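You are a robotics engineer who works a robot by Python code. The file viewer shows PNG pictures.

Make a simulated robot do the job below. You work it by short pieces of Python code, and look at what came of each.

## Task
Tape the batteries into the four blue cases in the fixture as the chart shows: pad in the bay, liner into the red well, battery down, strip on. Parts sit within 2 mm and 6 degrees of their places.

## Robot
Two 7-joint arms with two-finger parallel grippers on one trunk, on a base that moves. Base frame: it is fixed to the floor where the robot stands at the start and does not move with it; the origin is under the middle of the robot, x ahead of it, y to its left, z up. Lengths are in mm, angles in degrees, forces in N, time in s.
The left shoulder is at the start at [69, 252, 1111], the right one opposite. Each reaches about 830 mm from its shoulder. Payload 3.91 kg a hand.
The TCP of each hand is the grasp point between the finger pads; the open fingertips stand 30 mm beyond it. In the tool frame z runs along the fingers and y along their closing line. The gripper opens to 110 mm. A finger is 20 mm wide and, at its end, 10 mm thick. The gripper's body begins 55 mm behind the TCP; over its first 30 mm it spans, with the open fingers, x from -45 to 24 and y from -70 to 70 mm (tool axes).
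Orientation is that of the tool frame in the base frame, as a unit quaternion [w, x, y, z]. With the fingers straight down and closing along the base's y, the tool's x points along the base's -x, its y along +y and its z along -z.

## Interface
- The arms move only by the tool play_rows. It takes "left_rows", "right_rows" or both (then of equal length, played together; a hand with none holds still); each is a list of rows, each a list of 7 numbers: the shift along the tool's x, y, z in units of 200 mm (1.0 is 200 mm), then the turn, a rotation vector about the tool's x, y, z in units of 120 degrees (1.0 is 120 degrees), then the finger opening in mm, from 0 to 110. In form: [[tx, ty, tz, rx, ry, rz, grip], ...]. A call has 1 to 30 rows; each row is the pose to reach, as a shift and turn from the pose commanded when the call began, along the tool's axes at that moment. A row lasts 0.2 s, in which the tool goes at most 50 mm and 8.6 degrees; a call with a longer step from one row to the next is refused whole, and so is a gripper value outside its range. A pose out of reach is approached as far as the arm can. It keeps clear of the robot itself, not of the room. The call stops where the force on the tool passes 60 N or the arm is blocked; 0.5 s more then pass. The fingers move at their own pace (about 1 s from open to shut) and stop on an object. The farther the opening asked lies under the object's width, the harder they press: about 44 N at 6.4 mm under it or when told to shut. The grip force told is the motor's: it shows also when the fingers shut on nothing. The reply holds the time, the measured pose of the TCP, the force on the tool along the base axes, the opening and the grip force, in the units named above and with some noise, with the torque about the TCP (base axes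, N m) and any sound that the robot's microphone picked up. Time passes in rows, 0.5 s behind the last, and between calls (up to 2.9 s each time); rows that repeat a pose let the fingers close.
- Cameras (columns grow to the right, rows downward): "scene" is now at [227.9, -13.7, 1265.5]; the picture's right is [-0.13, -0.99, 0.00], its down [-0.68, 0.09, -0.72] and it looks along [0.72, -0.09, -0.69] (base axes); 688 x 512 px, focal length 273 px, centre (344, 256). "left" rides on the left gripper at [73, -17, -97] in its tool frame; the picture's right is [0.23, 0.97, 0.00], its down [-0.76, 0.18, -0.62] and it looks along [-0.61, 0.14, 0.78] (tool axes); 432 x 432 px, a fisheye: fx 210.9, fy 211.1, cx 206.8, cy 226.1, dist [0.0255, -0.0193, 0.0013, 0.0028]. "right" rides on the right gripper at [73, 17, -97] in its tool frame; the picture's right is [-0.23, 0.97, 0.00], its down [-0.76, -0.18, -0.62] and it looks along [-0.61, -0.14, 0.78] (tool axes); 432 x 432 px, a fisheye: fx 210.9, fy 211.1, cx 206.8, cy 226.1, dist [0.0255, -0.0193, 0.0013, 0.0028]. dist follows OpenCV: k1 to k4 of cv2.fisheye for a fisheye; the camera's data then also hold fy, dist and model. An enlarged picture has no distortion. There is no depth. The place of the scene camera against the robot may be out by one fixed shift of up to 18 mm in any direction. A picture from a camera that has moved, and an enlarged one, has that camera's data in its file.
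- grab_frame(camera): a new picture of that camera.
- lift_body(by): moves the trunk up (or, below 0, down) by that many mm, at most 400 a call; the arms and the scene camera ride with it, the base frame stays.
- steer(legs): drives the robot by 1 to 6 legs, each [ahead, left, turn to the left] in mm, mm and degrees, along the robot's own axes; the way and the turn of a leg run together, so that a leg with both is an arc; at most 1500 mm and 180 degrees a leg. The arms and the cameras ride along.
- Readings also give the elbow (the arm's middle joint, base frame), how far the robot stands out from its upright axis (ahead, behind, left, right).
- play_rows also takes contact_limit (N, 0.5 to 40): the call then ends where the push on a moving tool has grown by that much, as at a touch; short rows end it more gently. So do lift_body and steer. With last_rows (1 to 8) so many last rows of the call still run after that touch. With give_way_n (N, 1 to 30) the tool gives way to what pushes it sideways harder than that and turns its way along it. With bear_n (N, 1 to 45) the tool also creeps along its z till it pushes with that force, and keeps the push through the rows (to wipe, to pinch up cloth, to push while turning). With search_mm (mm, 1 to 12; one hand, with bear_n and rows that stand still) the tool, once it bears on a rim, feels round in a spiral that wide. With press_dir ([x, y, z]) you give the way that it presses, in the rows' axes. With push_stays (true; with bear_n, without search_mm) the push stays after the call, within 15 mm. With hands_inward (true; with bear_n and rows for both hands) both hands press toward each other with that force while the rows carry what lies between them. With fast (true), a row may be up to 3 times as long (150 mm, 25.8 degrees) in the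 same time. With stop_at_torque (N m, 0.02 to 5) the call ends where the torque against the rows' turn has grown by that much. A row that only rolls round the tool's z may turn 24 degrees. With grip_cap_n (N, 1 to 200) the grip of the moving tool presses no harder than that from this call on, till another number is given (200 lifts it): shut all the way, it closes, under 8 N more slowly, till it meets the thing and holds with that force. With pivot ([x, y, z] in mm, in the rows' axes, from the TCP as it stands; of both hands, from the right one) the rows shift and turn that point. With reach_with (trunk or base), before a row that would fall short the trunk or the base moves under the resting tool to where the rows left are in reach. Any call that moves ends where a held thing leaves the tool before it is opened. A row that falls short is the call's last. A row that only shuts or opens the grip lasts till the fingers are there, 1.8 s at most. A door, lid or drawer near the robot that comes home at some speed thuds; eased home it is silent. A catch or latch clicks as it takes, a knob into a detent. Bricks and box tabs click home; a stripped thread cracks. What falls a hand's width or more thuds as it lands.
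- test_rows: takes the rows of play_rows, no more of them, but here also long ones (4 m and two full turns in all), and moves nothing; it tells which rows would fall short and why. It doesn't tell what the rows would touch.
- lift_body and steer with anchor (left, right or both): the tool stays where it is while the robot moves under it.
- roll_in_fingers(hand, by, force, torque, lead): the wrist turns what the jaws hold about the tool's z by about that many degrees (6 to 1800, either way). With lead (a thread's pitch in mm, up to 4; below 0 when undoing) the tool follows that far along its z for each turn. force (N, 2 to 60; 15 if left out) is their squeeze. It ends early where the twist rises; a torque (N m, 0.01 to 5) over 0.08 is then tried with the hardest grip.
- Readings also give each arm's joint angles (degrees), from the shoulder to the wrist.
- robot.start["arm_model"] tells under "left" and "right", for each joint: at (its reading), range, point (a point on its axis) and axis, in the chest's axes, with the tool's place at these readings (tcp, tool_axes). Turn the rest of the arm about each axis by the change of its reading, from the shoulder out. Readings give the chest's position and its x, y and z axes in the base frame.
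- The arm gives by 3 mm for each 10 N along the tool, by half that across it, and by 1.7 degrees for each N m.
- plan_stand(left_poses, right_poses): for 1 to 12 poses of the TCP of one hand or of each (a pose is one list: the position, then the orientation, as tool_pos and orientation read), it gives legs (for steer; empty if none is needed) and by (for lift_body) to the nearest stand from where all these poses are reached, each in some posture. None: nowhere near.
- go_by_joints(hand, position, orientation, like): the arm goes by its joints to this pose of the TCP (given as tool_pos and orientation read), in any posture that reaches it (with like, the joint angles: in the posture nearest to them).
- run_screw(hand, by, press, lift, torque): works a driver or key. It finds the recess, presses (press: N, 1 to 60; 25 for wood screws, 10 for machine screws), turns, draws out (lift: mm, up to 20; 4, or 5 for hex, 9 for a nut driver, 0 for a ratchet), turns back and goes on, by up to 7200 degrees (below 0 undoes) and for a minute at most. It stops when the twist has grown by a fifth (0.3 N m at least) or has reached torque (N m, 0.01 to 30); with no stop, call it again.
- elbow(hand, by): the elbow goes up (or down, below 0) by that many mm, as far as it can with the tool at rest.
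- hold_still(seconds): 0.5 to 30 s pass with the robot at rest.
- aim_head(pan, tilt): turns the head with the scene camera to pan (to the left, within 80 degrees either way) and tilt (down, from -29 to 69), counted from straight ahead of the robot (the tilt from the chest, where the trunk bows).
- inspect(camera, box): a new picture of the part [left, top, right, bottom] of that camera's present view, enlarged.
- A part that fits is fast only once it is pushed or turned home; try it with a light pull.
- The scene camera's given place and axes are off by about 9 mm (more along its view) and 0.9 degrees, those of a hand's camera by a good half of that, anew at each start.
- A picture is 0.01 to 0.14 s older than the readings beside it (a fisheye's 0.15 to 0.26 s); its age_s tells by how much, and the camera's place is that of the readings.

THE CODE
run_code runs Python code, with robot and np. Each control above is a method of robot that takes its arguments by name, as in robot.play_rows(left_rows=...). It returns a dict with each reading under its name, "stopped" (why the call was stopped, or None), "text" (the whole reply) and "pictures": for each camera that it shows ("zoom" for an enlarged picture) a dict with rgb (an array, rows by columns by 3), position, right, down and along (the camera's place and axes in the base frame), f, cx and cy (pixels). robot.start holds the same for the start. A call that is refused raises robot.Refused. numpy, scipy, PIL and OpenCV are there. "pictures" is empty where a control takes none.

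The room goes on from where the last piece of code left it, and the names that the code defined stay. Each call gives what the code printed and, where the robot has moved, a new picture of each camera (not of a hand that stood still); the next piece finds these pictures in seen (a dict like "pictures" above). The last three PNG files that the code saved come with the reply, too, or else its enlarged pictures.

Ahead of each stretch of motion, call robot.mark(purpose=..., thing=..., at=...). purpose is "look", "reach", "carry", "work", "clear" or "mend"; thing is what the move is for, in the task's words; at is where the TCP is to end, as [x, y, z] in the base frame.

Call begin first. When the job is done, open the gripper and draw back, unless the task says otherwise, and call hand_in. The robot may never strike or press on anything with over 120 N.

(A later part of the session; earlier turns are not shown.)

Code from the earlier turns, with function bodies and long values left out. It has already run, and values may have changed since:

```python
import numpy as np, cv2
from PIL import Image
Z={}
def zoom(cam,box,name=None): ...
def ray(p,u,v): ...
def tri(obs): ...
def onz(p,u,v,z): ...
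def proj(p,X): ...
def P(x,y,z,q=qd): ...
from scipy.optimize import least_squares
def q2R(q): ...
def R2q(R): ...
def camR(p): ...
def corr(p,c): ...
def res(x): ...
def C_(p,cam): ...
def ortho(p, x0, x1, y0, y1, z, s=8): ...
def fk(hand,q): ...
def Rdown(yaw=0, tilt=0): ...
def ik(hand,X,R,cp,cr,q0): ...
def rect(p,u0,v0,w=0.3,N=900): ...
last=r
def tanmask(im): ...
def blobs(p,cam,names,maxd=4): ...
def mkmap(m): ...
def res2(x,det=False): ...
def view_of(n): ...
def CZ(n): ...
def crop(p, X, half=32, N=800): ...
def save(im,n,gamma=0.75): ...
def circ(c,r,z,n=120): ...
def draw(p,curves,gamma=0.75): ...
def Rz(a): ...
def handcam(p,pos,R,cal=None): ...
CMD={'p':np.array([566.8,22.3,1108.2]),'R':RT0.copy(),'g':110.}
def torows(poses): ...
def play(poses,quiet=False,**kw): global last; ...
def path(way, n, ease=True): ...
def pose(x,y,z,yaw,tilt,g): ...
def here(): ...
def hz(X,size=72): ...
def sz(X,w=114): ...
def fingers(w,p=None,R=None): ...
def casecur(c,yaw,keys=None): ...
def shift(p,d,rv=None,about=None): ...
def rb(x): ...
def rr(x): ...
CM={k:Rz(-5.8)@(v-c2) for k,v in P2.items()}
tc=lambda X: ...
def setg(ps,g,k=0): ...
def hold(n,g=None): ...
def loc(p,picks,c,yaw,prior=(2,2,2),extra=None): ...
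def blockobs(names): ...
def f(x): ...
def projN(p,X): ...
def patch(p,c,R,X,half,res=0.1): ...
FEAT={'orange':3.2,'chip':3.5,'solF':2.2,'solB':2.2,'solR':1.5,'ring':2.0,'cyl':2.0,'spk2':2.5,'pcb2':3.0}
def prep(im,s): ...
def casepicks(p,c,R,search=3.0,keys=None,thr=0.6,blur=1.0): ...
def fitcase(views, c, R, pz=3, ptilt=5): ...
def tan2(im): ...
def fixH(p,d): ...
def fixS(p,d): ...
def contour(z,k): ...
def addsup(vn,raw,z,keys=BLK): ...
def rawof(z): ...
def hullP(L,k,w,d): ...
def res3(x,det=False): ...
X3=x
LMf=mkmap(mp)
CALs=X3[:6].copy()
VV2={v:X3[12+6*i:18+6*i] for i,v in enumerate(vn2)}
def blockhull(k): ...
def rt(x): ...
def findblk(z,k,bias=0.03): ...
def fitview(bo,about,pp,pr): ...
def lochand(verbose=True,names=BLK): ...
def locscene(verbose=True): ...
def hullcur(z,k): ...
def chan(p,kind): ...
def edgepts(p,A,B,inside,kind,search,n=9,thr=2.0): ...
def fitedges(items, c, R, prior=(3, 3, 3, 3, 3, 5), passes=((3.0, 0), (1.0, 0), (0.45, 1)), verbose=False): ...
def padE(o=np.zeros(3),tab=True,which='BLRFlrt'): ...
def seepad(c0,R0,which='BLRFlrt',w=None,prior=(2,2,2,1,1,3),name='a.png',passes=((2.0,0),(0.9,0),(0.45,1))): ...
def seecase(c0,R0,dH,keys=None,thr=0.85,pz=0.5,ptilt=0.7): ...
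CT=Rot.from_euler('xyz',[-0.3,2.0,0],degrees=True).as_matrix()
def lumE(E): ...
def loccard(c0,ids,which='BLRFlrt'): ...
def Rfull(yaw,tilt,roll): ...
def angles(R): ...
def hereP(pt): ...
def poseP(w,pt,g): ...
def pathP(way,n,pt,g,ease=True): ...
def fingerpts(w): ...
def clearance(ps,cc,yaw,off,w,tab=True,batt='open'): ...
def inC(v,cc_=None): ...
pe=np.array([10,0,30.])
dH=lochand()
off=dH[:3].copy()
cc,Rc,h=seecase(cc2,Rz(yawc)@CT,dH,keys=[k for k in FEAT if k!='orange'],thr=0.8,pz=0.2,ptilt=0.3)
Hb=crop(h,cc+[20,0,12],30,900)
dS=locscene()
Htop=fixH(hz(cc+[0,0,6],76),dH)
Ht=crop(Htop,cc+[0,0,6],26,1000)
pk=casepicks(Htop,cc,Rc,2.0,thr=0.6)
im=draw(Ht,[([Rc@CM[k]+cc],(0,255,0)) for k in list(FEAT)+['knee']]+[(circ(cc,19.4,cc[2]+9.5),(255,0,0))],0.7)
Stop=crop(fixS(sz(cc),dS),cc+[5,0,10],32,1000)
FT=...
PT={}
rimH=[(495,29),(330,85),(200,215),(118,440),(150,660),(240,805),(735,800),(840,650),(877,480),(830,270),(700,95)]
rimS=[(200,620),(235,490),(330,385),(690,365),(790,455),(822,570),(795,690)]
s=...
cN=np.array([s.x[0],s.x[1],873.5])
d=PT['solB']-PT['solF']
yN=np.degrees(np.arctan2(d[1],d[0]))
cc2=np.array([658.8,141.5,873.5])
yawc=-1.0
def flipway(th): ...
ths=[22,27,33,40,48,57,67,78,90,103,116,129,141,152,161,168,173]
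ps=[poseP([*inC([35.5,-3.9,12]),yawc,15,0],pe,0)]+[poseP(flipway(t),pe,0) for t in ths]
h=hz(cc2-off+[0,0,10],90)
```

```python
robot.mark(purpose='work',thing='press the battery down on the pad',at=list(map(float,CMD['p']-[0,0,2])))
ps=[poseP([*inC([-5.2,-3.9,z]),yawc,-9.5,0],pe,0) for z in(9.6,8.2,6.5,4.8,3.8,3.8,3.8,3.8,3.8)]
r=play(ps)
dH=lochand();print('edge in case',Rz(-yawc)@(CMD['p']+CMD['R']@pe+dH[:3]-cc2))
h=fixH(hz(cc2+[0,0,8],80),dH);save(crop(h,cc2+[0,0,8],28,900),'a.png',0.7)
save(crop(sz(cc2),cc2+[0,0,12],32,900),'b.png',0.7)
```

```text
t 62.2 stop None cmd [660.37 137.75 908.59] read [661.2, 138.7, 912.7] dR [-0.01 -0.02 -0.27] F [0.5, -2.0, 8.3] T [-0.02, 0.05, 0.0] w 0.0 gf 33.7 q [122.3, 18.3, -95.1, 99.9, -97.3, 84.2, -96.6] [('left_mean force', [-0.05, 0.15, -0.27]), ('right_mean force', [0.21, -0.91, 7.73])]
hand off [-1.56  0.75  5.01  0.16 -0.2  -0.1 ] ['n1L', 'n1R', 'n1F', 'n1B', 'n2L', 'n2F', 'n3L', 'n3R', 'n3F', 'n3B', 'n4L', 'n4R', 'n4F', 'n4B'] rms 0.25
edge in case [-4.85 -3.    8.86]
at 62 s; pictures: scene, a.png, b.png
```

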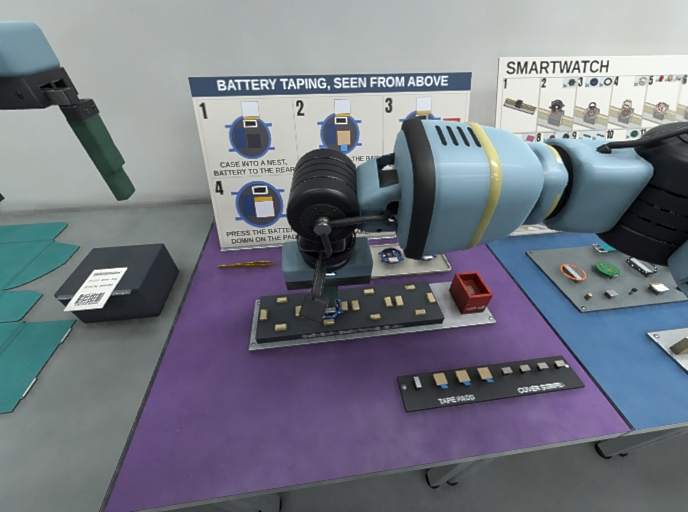

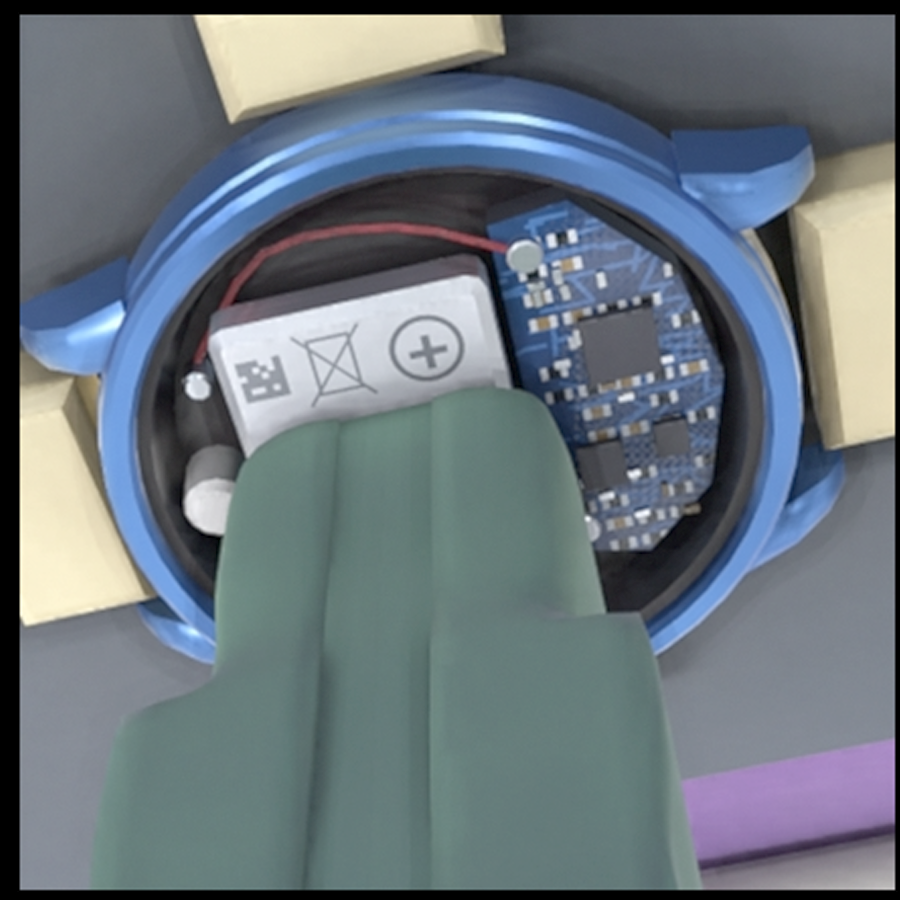

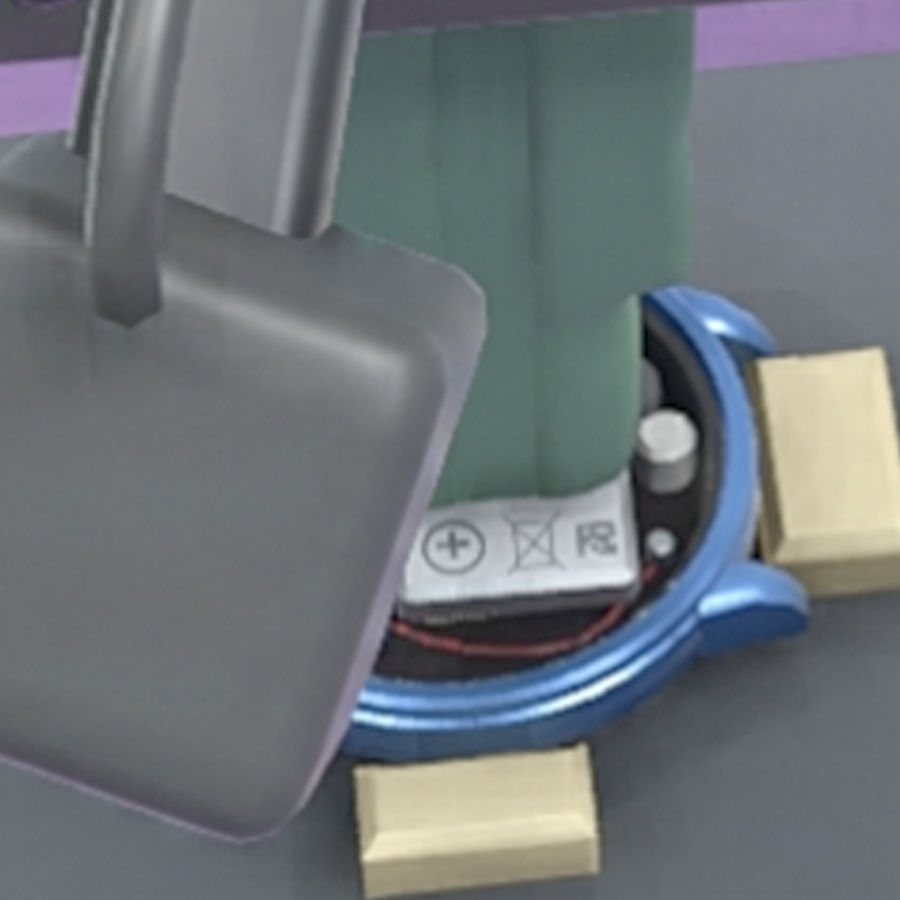

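```python
vS=[corr(Z['A_strips'],CALs+VV2['As']),corr(Z['B_strips'],CALs+VV2['Bs']),corr(Z['B_r_strips'],X3[6:12]+VV2['Br'])]
def stripE(a,b,o=np.zeros(3),which='BLRF'):
    O=lambda *v:np.array(v)+o
    E={'B':(O(a,b,0),O(a,-b,0)),'L':(O(a,b,0),O(-a,b,0)),'R':(O(a,-b,0),O(-a,-b,0)),'F':(O(-a,b,0),O(-a,-b,0))}
    return [(*E[k],O(0,0,0),'red','red') for k in which]
for i in range(4):
    X=np.array([528,-95.5-27*i,867.3])
    c_,R_,e_,info=fitedges([(p,stripE(3.9,6.1)) for p in vS],X,Rz(-0.4),prior=(3,3,3,.2,.2,3),passes=((2.,0),(1,0),(.6,0)));LMf[f'st{i+1}']=c_
    dims=[]
    for k in 'BLRF':
        A,B,I=[R_@v+c_ for v in stripE(3.9,6.1,which=k)[0][:3]];pts_,sp=edgepts(vS[1],A,B,I,'red',0.8)
        m=np.mean([R_.T@(onz(vS[1],*uv,c_[2])-c_) for uv in pts_],0);dims.append(round(float(m[0] if k in 'BF' else m[1]),2))
    print(c_,e_,info,dims)
save(crop(vS[1],LMf['st1'],18,800),'c.png',0.7)
robot.mark(purpose='clear',thing='battery',at=list(map(float,CMD['p']+[-2,-4,18])))
ps=[poseP([*inC(v),yawc,t,0],pe,0) for v,t in(([-5.2,-3.9,7],-9.5),([-5.2,-3.9,11],-9.5),([-5.5,-4.5,16],-9),([-7,-7,22],-8))]
r=play(ps+[ps[-1]])
h=hz(cc2-off+[0,0,10],90);save(crop(h,cc2-off+[0,0,10],30,900),'a.png',0.7)
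save(crop(sz(cc2),cc2+[0,0,12],32,900),'b.png',0.7)
```

```text
[528.19 -95.83 867.83] [ 0.45  1.65 -0.33] (108, 0.051) [3.77, 6.04, -6.03, -3.85]
[ 527.99 -122.75  867.81] [ 0.4   1.62 -0.39] (108, 0.057) [3.76, 6.06, -5.99, -3.85]
[ 527.79 -149.64  867.81] [ 0.32  1.78 -0.41] (108, 0.076) [3.75, 6.1, -5.97, -3.84]
[ 527.59 -176.5   867.81] [ 0.64  1.45 -0.27] (108, 0.081) [3.75, 6.09, -5.95, -3.84]
t 63.5 stop None cmd [659.33 134.67 926.65] read [660.1, 135.5, 926.1] dR [ 0.08 -0.15 -0.14] F [0.2, 0.5, 0.4] T [-0.02, -0.01, -0.01] w 0.0 gf 33.6 q [123.2, 18.8, -93.8, 99.6, -94.7, 85.7, -97.8] []
at 64 s; pictures: scene, right, c.png, a.png, b.png
```

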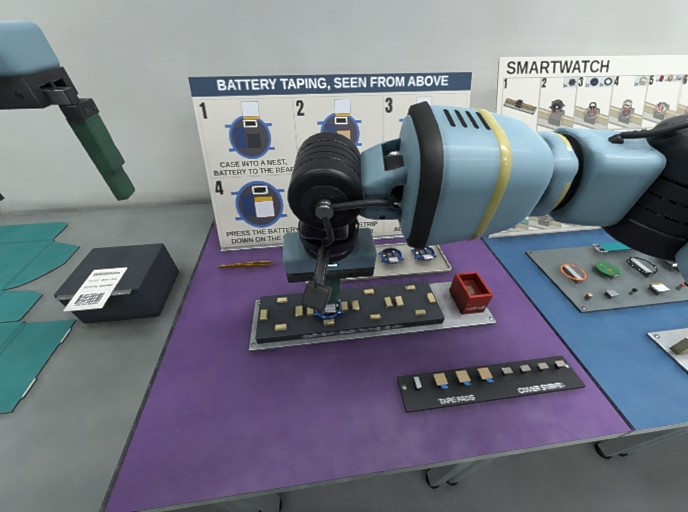

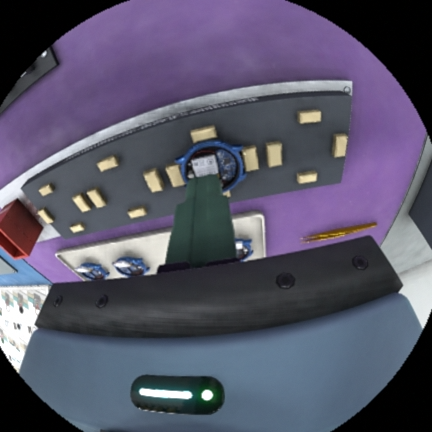

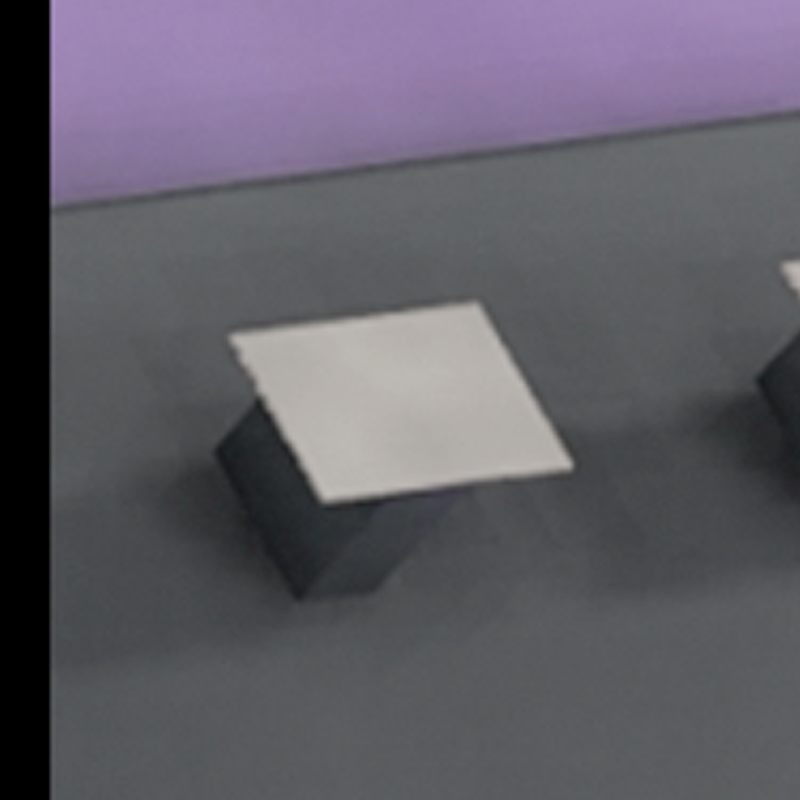

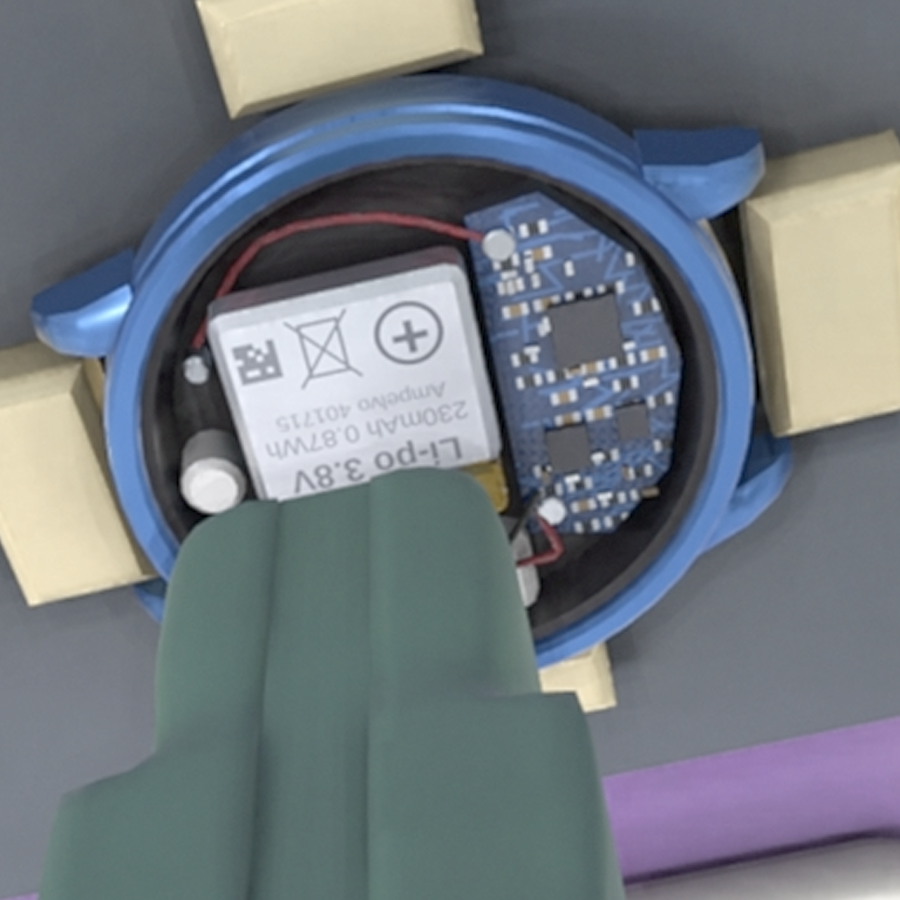

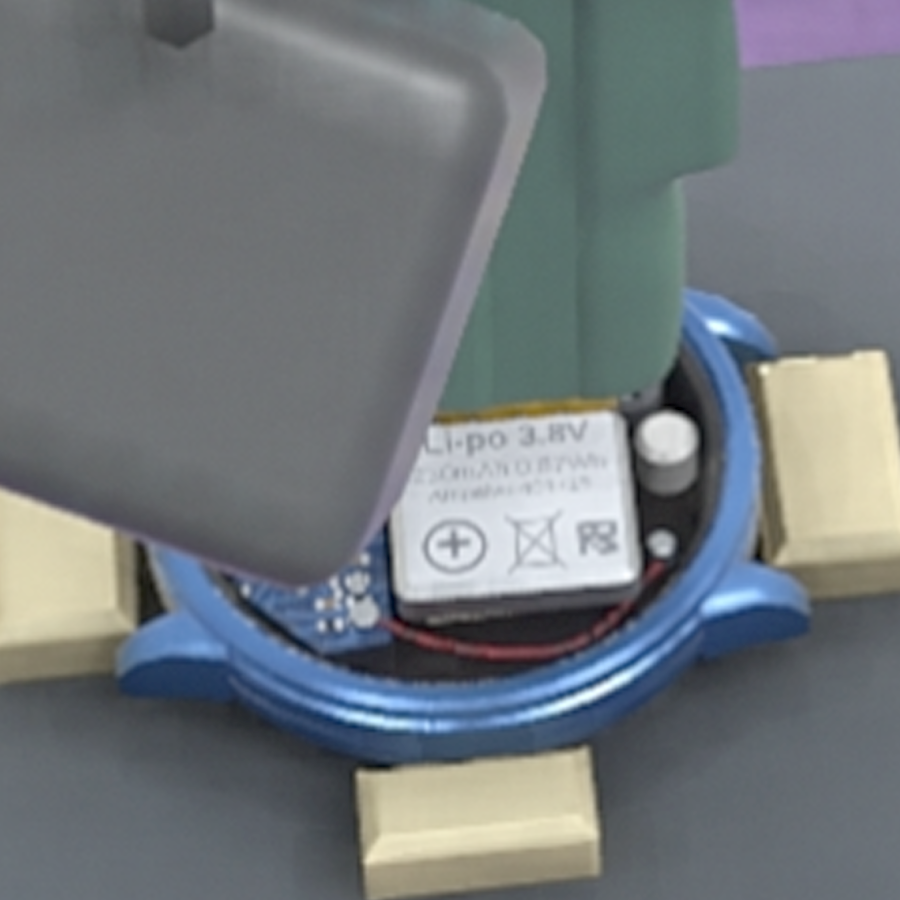

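```python
tp=np.array([0,0,30.])
offC=np.array([-1.2,1.0,0.9])
def goto(way,n,g,still=2,pt=tp,gk=0,g0=None,**kw):
    ps=pathP([hereP(pt)]+[list(w) for w in way],n,pt,g)
    if gk: ps=setg(ps[:gk],CMD['g'] if g0 is None else g0)+ps[gk:]
    t=robot.test_rows(right_rows=torows(ps))['text']
    if 'every row' not in t: print(t);raise RuntimeError('reach')
    return play(ps+[ps[-1]]*still,**kw)
X=LMf['st1']-offC
robot.mark(purpose='reach',thing='first grey strip',at=list(map(float,X+[0,0,29.2])))
r=goto([[620,75,908,-0.6,-4,0],[535,-85,890,-0.4,0,0],[X[0],X[1],X[2]+5,-0.3,0,0]],12,19)
SO=[Rz(0.4)@(LMf[f'st{i}']-LMf['st1']) for i in(1,2,3,4)]
def seestrip(X,i,others=(),pads=(),which='BLRF',prior=(3,3,3,.15,.25,.4),passes=((2.5,0),(1,0),(.5,0)),R0=None):
    R0=Rz(-0.25) if R0 is None else R0
    h=hz(X,72);it=[(h,stripE(3.8,6.03,which=which))]
    for j in others: it.append((hz(X+R0@(SO[j]-SO[i]),72),stripE(3.8,6.03,SO[j]-SO[i])))
    for j in pads:
        o=Rz(0.4)@(LMf[f'pad{j+1}']-LMf[f'st{i+1}']);it.append((hz(X+R0@o+[-4,0,2],72),padE(o)))
    c_,R_,e_,info=fitedges(it,X,R0,prior=prior,passes=passes)
    tip=np.array(hereP(tp)[:3]);print('strip',c_,e_,info,'strip - tips',c_-tip)
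    a=np.array([[3.8,6,0],[3.8,-6,0],[-3.8,-6,0],[-3.8,6,0],[3.8,6,0]])
    Image.fromarray(draw(crop(h,c_,20,900),[(a@R_.T+c_,(255,0,0))]+fingers(last['right_gripper_width']))).save('a.png')
    return c_,R_,h
sc_,sR,h=seestrip(X,0,others=(2,3),pads=(1,2))
dS=locscene();s_=fixS(sz(cc2),dS);Sb=crop(s_,cc2+[0,0,8],30,900);save(Sb,'c.png',0.7)
ps_=casepicks(s_,cc2,Rz(yawc)@CT,3,blur=2,keys=[k for k in FEAT if k!='orange'],thr=.75);cc,Rc,e,sd=fitcase([(s_,ps_,0.2)],cc2,Rz(yawc)@CT,pz=0.1,ptilt=.3);print(cc,e,list(ps_))
```

```text
t 66.4 stop None cmd [529.39 -96.83 901.93] read [529.9, -96.2, 902.4] dR [-0.12 -0.23 -0.39] F [0.4, -0.3, -0.7] T [0.0, 0.01, 0.01] w 18.9 gf 0.0 q [118.3, 65.6, -93.7, 134.8, -93.4, 87.1, -110.1] [('left_mean force', [-0.19, 0.2, 0.12]), ('right_mean force', [-0.17, 0.13, -0.07])]
strip [528.56 -96.91 866.41] [-0.05  0.18 -0.17] (234, 0.028) strip - tips [-0.83 -0.08 -5.52]
scene off [-0.39  0.28  0.21 -0.03 -0.02 -0.01] 15 rms 0.25
[658.25 141.46 873.51] [-0.34  1.8  -1.18] ['chip', 'solF', 'solB', 'solR', 'ring', 'cyl', 'spk2', 'pcb2']
at 66 s; pictures: scene, right, a.png, c.png
```

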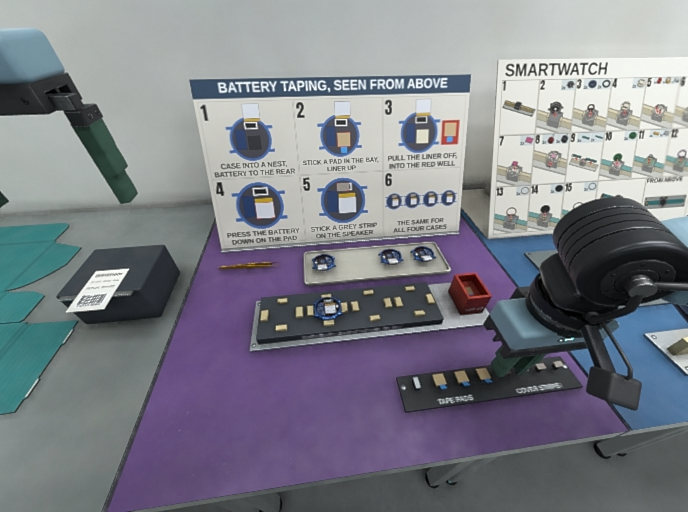

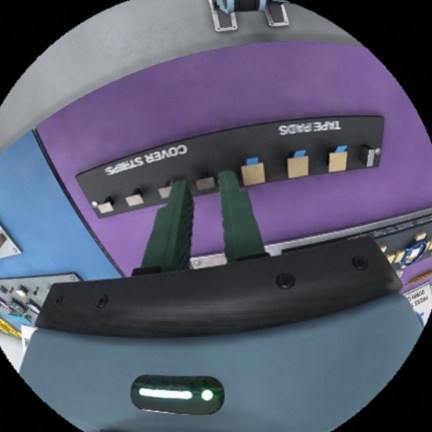

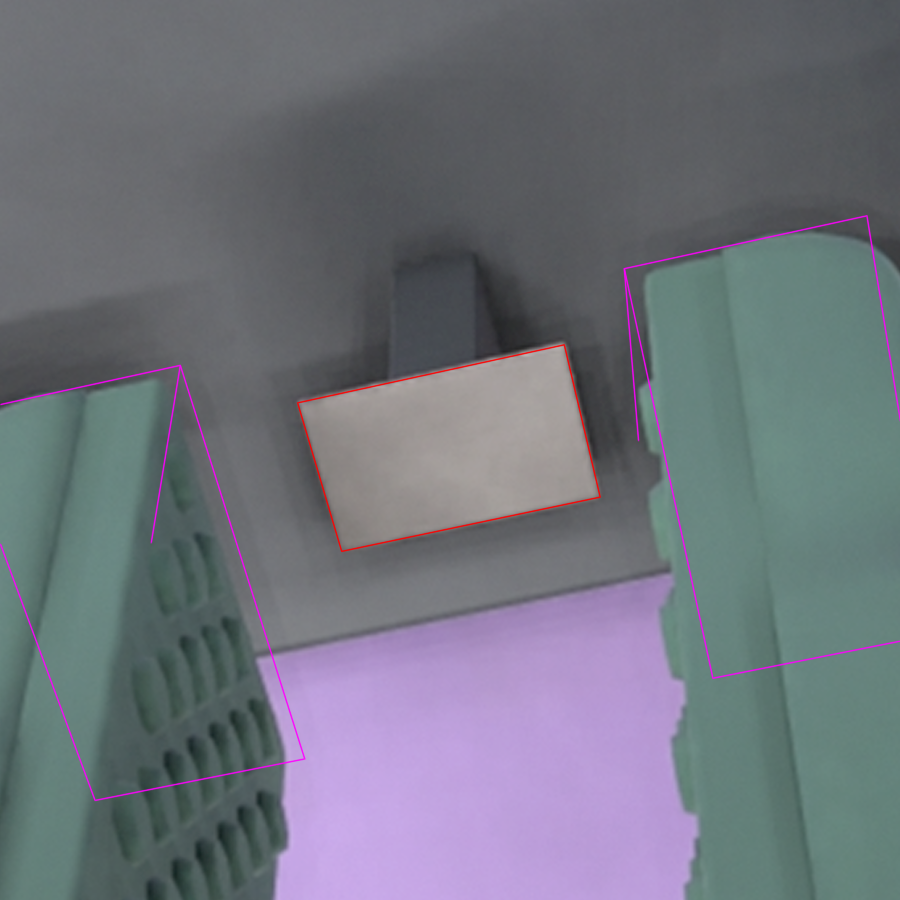

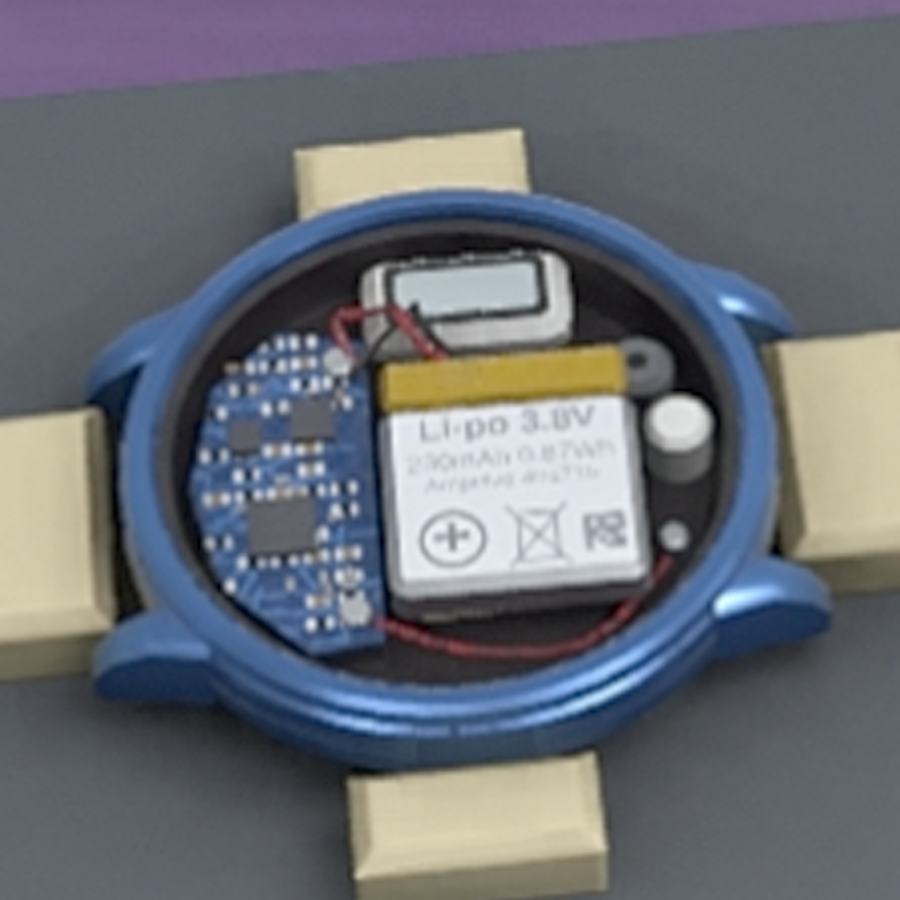

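```python
def P6(v,yaw=-0.3,tilt=0,roll=0,g=0,pt=tp): return poseP([*v,yaw,tilt,roll],pt,g)
G=sc_+[0.3,0,-0.9]
ps=[P6(G+[0,0,dz],g=19) for dz in(3.5,1,0)]+[P6(G,g=0)]*2
r=play(ps,grip_cap_n=10)
if 10.5<r['right_gripper_width']<12.6:
    cc2=np.array([658.5,141.5,873.5]);yawc=-1.1;off=np.array([-1.8,0.3,0.8])
    T=inC([13.4,-0.7,14.5])
    robot.mark(purpose='carry',thing='grey strip onto the speaker of the second case',at=list(map(float,T+[0,0,25])))
    r=goto([[*(G+[0,0,7]),-0.3,0,0],[545,-70,897,-0.4,0,0],[650,115,901,-0.9,0,0],[*T,-1.0,0,0]],14,0)
    dH=lochand();off=dH[:3].copy();tip=np.array(hereP(tp)[:3])
    sc_,sR,h=seestrip(tip+[-0.3,0,0.9],0,which='BF',prior=(2,.2,.3,.3,3,1),R0=Rz(-1))
    cc,Rc,h=seecase(cc2,Rz(yawc)@CT,dH,keys=[k for k in FEAT if k!='orange'],thr=0.8,pz=0.2,ptilt=0.3)
    print('strip in case',Rz(-yawc)@(sc_+off-cc))
    save(crop(h,cc+[6,0,8],26,900),'b.png',0.7)
    save(crop(sz(LMf['st1']),LMf['st1'],35,700),'c.png',0.7)
```

```text
t 68.0 stop None cmd [528.86 -96.91 895.51] read [529.8, -96.5, 894.4] dR [-0.   -0.23  0.07] F [-0.4, 0.0, 0.0] T [0.01, -0.04, 0.0] w 11.5 gf 6.7 q [117.4, 65.5, -94.1, 134.8, -94.5, 86.5, -110.3] [('left_mean force', [0.08, -0.15, 0.46]), ('right_mean force', [-0.2, 0.28, -0.13])]
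t 71.3 stop None cmd [673.68 140.24 917.2 ] read [674.9, 140.6, 917.0] dR [-0.   -0.11 -0.15] F [-0.1, 0.9, -0.8] T [-0.01, 0.0, -0.01] w 11.5 gf 6.3 q [120.2, 15.6, -92.6, 89.0, -88.7, 87.9, -105.6] [('left_mean force', [0.07, -0.13, -0.1]), ('right_mean force', [0.49, 0.41, -0.19])]
hand off [-1.64  0.67  0.73  0.01 -0.04 -0.19] ['n1L', 'n1R', 'n1F', 'n1B', 'n2L', 'n2R', 'n2F', 'n3L', 'n3R', 'n3F', 'n3B', 'n4L', 'n4R', 'n4F', 'n4B'] rms 0.35
strip [659.93 140.24 912.8 ] [ 0.05 -1.54 -1.45] (14, 0.041) strip - tips [-13.75   0.    25.6 ]
case [658.27 141.54 873.49] [-0.29  2.   -1.2 ] 0.35 {'chip': 0.94, 'solF': 0.92, 'solR': 0.85, 'cyl': 0.96}
strip in case [ 0.04 -0.63 40.03]
at 71 s; pictures: scene, right, a.png, b.png, c.png
```

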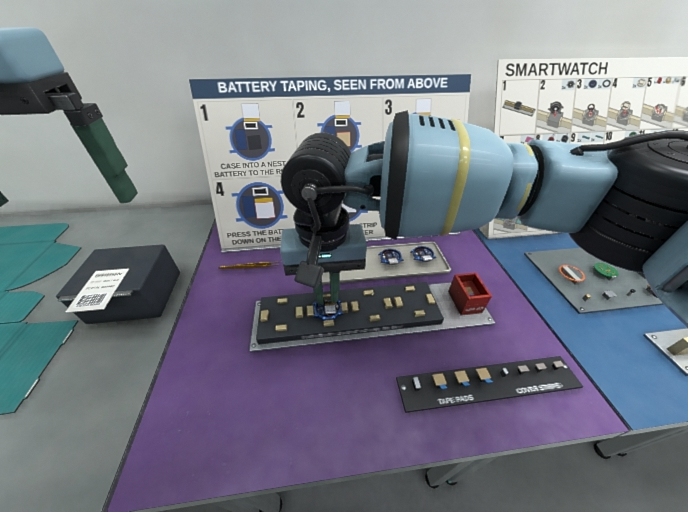

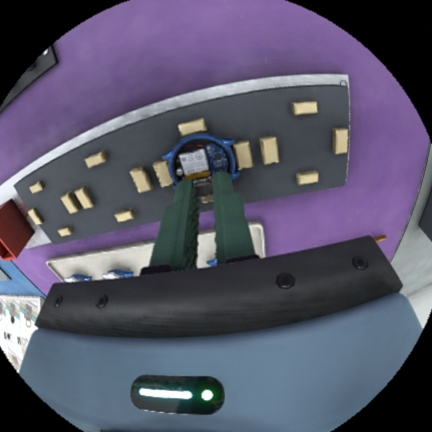

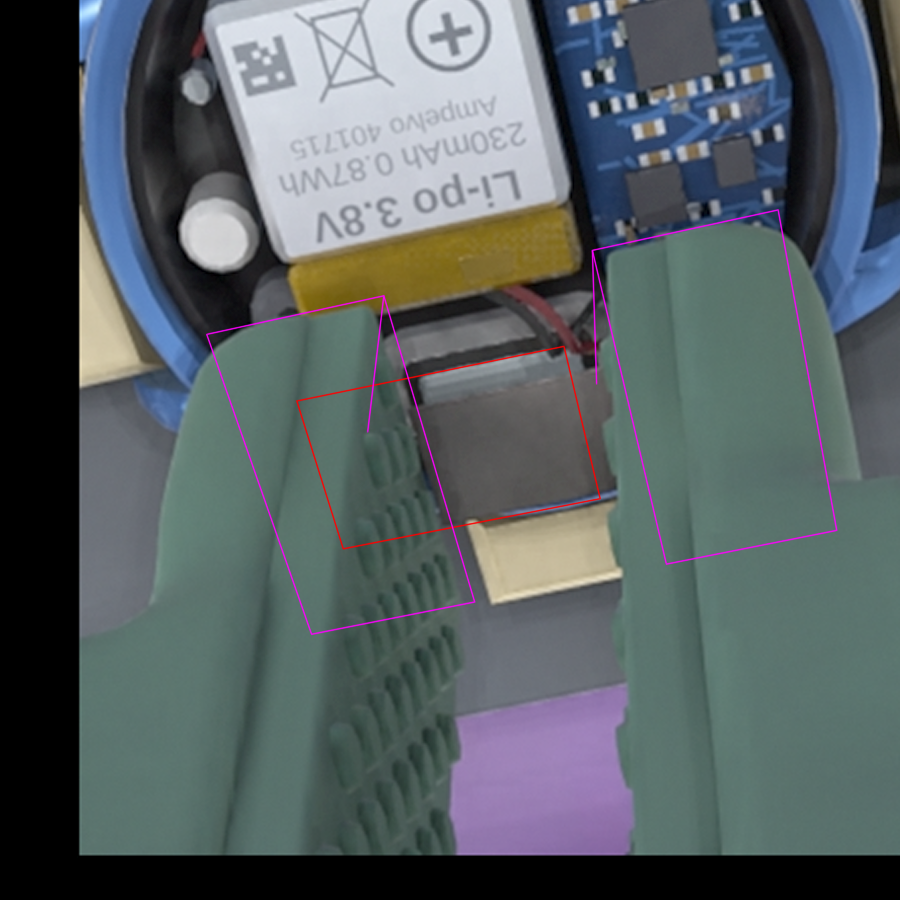

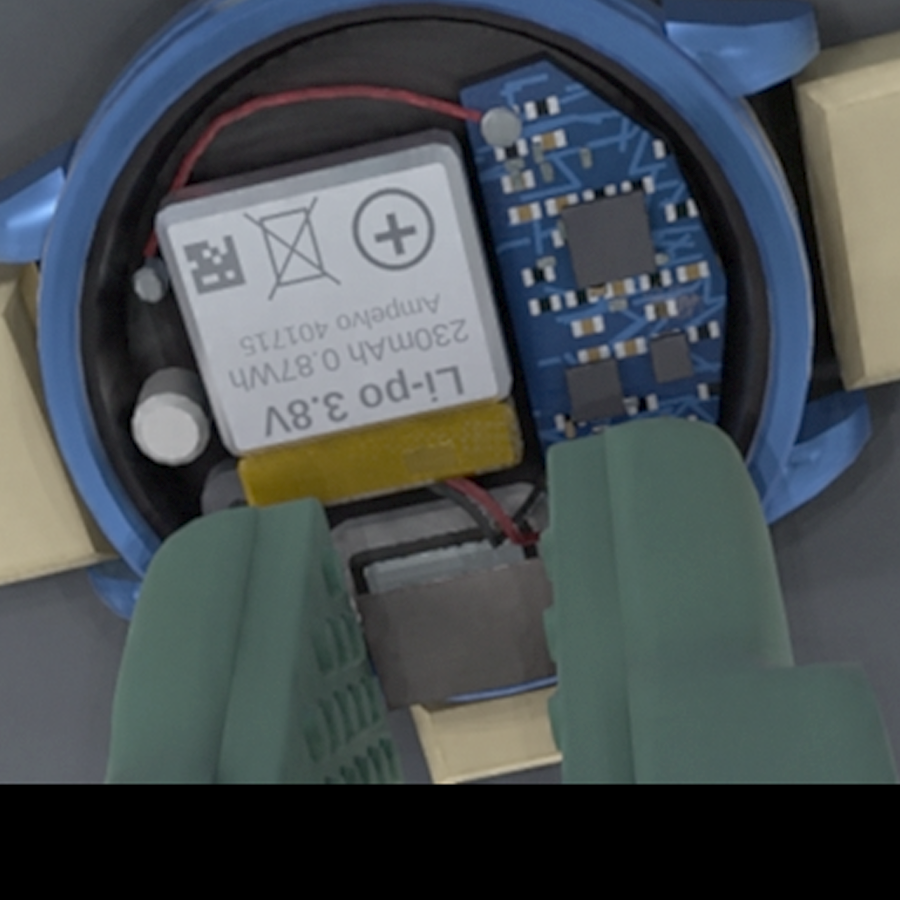

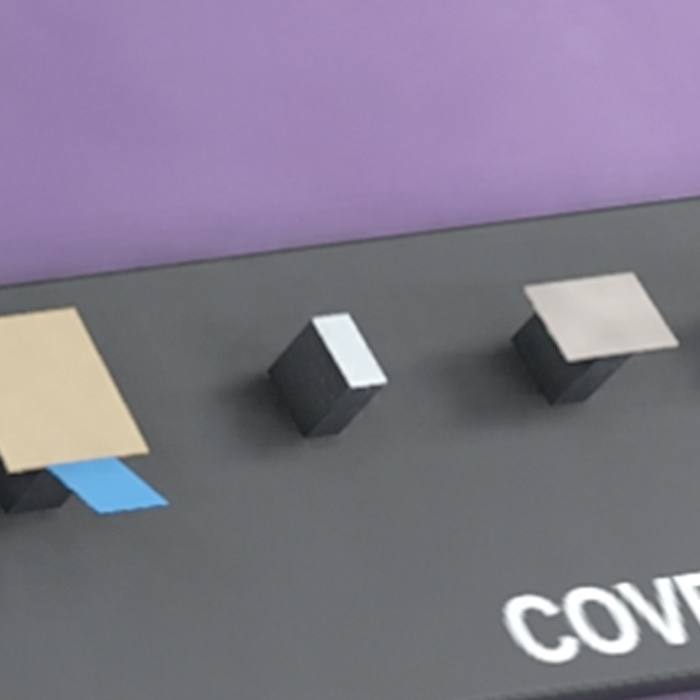

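```python
SA=np.array([[3.8,6,0],[3.8,-6,0],[-3.8,-6,0],[-3.8,6,0],[3.8,6,0]])
h=hz(tip,72);Hs=crop(h,tip,12,900);X=tip+[-0.3,0,0.9]
Image.fromarray(draw(Hs,[(SA@Rz(-1).T+X,(255,0,0))],0.55)).save('a.png')
print('assumed strip in case',Rz(-yawc)@(X+off-cc))
```

```text
assumed strip in case [13.49 -0.37 15.34]
at 71 s; pictures: a.png
```

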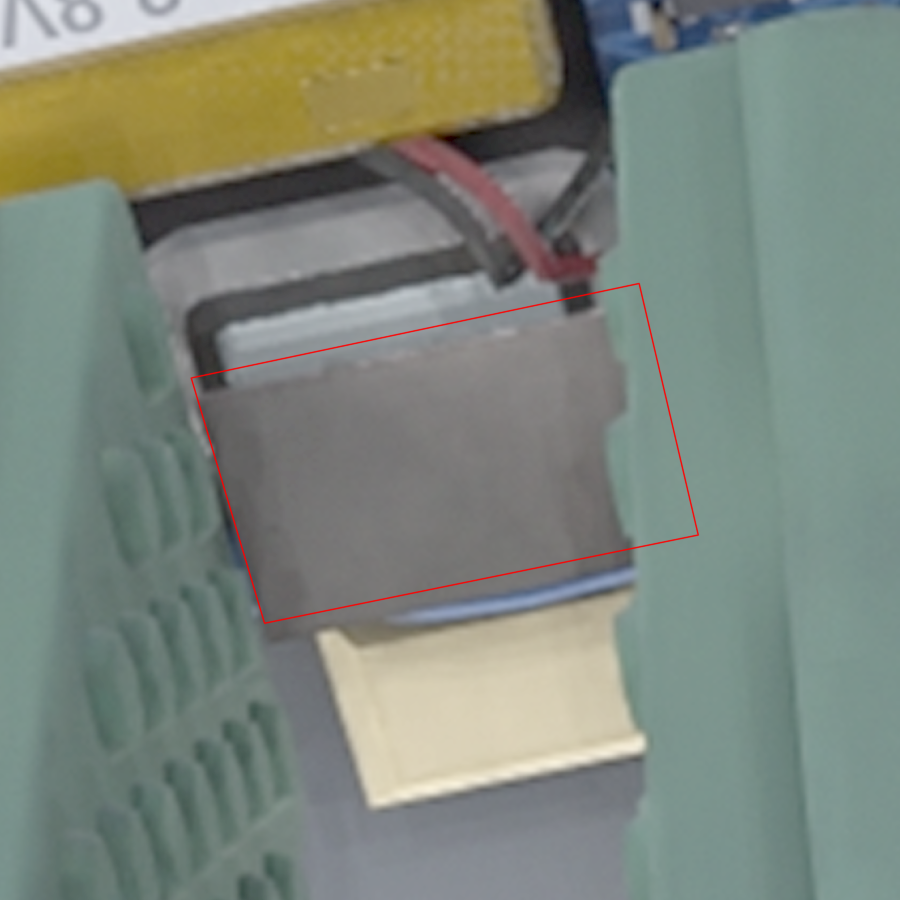

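```python
T=tip+[-0.5,-0.3,-4.6]
r=play([P6(T+[0,0,dz],-1.0) for dz in(2.5,0.7,0,0,0)])
dH=lochand();off=dH[:3].copy();tip=np.array(hereP(tp)[:3])
cc,Rc,h=seecase(cc,Rz(yawc)@CT,dH,keys=[k for k in FEAT if k!='orange'],thr=0.8,pz=0.2,ptilt=0.3)
v=Rz(-yawc)@(tip+[0.1,0,1.2]+off-cc);print('strip in case',v)
if abs(v[0]-13.4)<0.8 and abs(v[1]+0.7)<0.7 and v[2]<11.6:
    r=play(hold(3,16))
    h=fixH(hz(cc+[12,0,8],72),dH);Hs=crop(h,cc+[10,0,8],16,900)
    Image.fromarray(draw(Hs,[((SA+[13.4,-0.5,8.3])@Rz(yawc).T+cc,(255,0,0))],0.6)).save('a.png')
    save(crop(sz(cc),cc+[10,0,10],22,900),'b.png',0.6)
```

```text
t 72.4 stop None cmd [673.18 139.94 912.6 ] read [674.0, 140.0, 912.6] dR [-0.   -0.11 -0.15] F [0.5, 0.4, 0.9] T [-0.01, -0.04, 0.02] w 11.5 gf 6.1 q [119.8, 15.7, -92.8, 89.1, -89.1, 87.6, -105.5] [('left_mean force', [0.1, -0.47, 0.23]), ('right_mean force', [-0.41, 0.68, 0.05])]
hand off [-1.57  0.96  0.62  0.01 -0.13 -0.18] ['n1L', 'n1R', 'n1F', 'n1B', 'n2L', 'n2R', 'n2F', 'n3L', 'n3R', 'n3F', 'n3B', 'n4L', 'n4F', 'n4B'] rms 0.34
case [658.33 141.61 873.52] [-0.33  2.   -1.2 ] 0.38 {'chip': 0.93, 'solF': 0.91, 'solR': 0.84, 'cyl': 0.96}
strip in case [13.4  -0.44 10.9 ]
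t 73.4 stop None cmd [673.18 139.94 912.6 ] read [674.0, 140.0, 912.7] dR [-0.   -0.11 -0.15] F [-0.1, -0.2, 0.0] T [0.01, -0.04, -0.02] w 15.5 gf 0.2 q [119.8, 15.7, -92.8, 89.1, -89.1, 87.6, -105.5] [('left_mean force', [-0.03, -0.03, 0.0]), ('right_mean force', [0.2, -0.08, -0.12])]
at 73 s; pictures: scene, right, a.png, b.png
```

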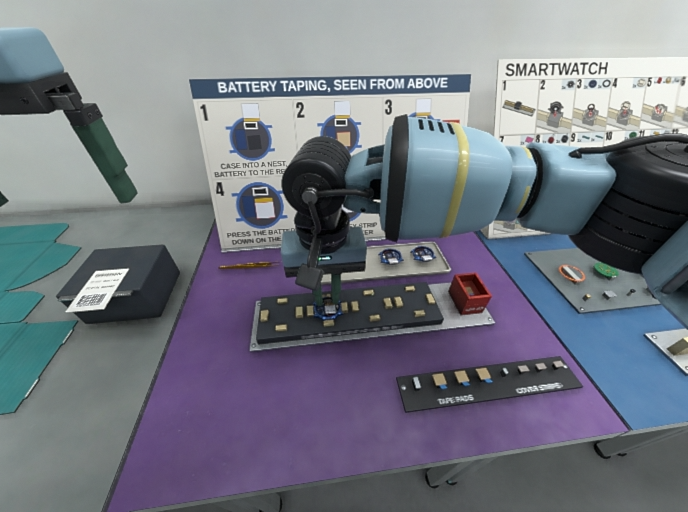

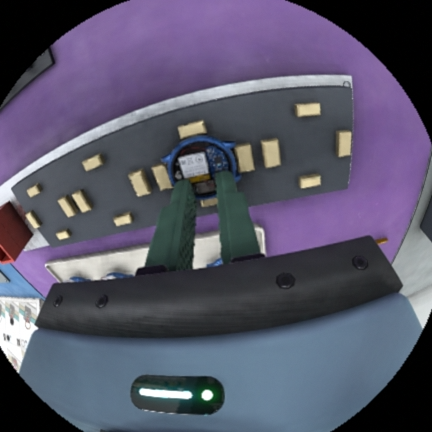

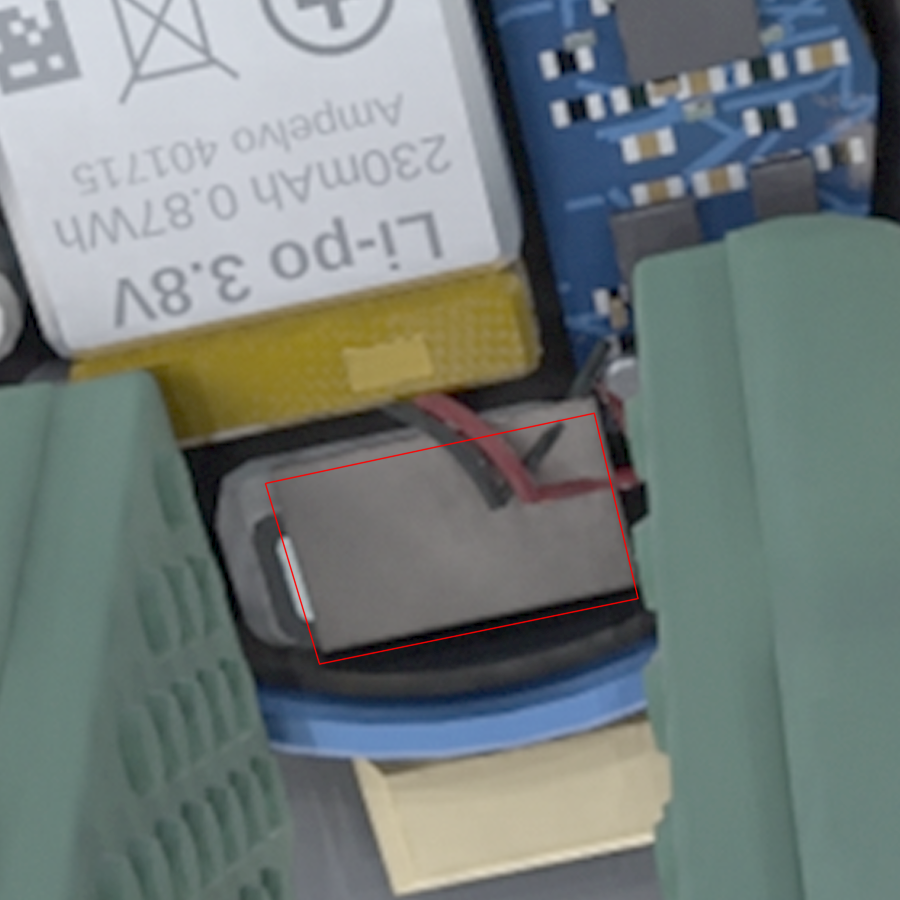

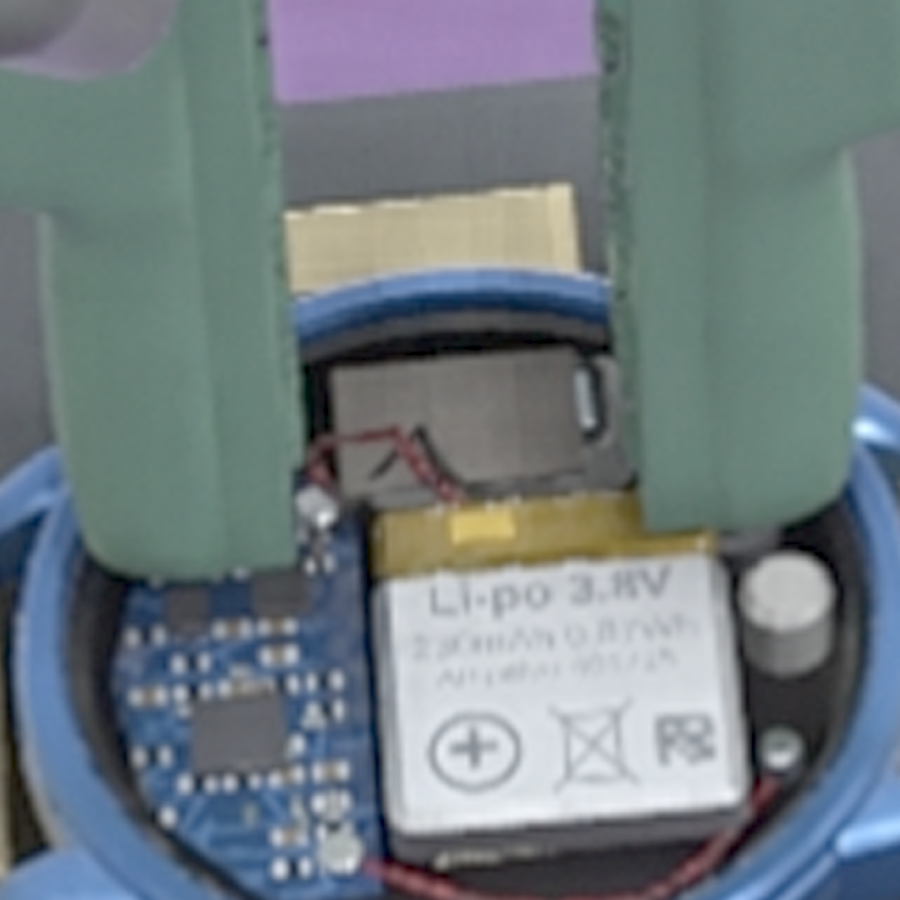

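```python
cc2=cc.copy();yawc=-1.2
pt=np.array([10,-17.75,30.]);h0=hereP(pt);print(Rz(-yawc)@(np.array(h0[:3])+off-cc2))
way=[h0,[*inC([5.5,-14.5,12.5]),-1,-7,5],[*inC([11.8,-3.5,13]),-1,-20,12],[*inC([12.2,-2.5,9.3]),-1,-22,13]]
ps=pathP(way,8,pt,16);print(clearance(ps,cc2,yawc,off,15.5,tab=False,batt='down'))
pr=[poseP([*inC([12.2,-2.5,z]),-1,-22,13],pt,16) for z in(8,6.5,4.5,2.7,1.5,1.5,1.5,1.5,1.5)]
robot.mark(purpose='work',thing='press the grey strip onto the speaker',at=list(map(float,pr[0][0])))
r=play(ps+pr)
dH=lochand();print('corner in case frame',Rz(-yawc)@(CMD['p']+CMD['R']@pt+dH[:3]-cc2))
h=fixH(hz(cc2+[8,0,8],72),dH);Image.fromarray(draw(crop(h,cc2+[8,0,8],20,900),fingers(15.5,CMD['p']+dH[:3])+[((SA+[13.4,-0.5,8.3])@Rz(yawc).T+cc2,(255,0,0))],0.6)).save('b.png')
```

```text
[  3.36 -18.21   9.7 ]
[('rim', 1.1), ('batt', 2.6), ('batt', 3.3), ('batt', 4.4), ('spk', 4.5), ('spk', 4.6), ('spk', 2.9), ('spk', 0.9)]
t 76.9 stop None cmd [670.26 148.12 909.14] read [671.0, 148.4, 914.4] dR [-0.13 -0.14 -0.26] F [-0.4, -1.0, 9.9] T [-0.13, 0.0, -0.01] w 15.1 gf 0.0 q [119.6, 24.2, -94.8, 109.7, -113.6, 72.6, -86.4] [('left_mean force', [-0.07, 0.12, -0.1]), ('right_mean force', [-0.21, -0.51, 10.03])]
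hand off [-1.85  0.58  5.78  0.   -0.09 -0.29] ['n1L', 'n1R', 'n1F', 'n1B', 'n2L', 'n2F', 'n3L', 'n3R', 'n3F', 'n3B', 'n4L', 'n4B'] rms 0.24
corner in case frame [11.93 -2.89  6.66]
at 77 s; pictures: scene, right, b.png
```

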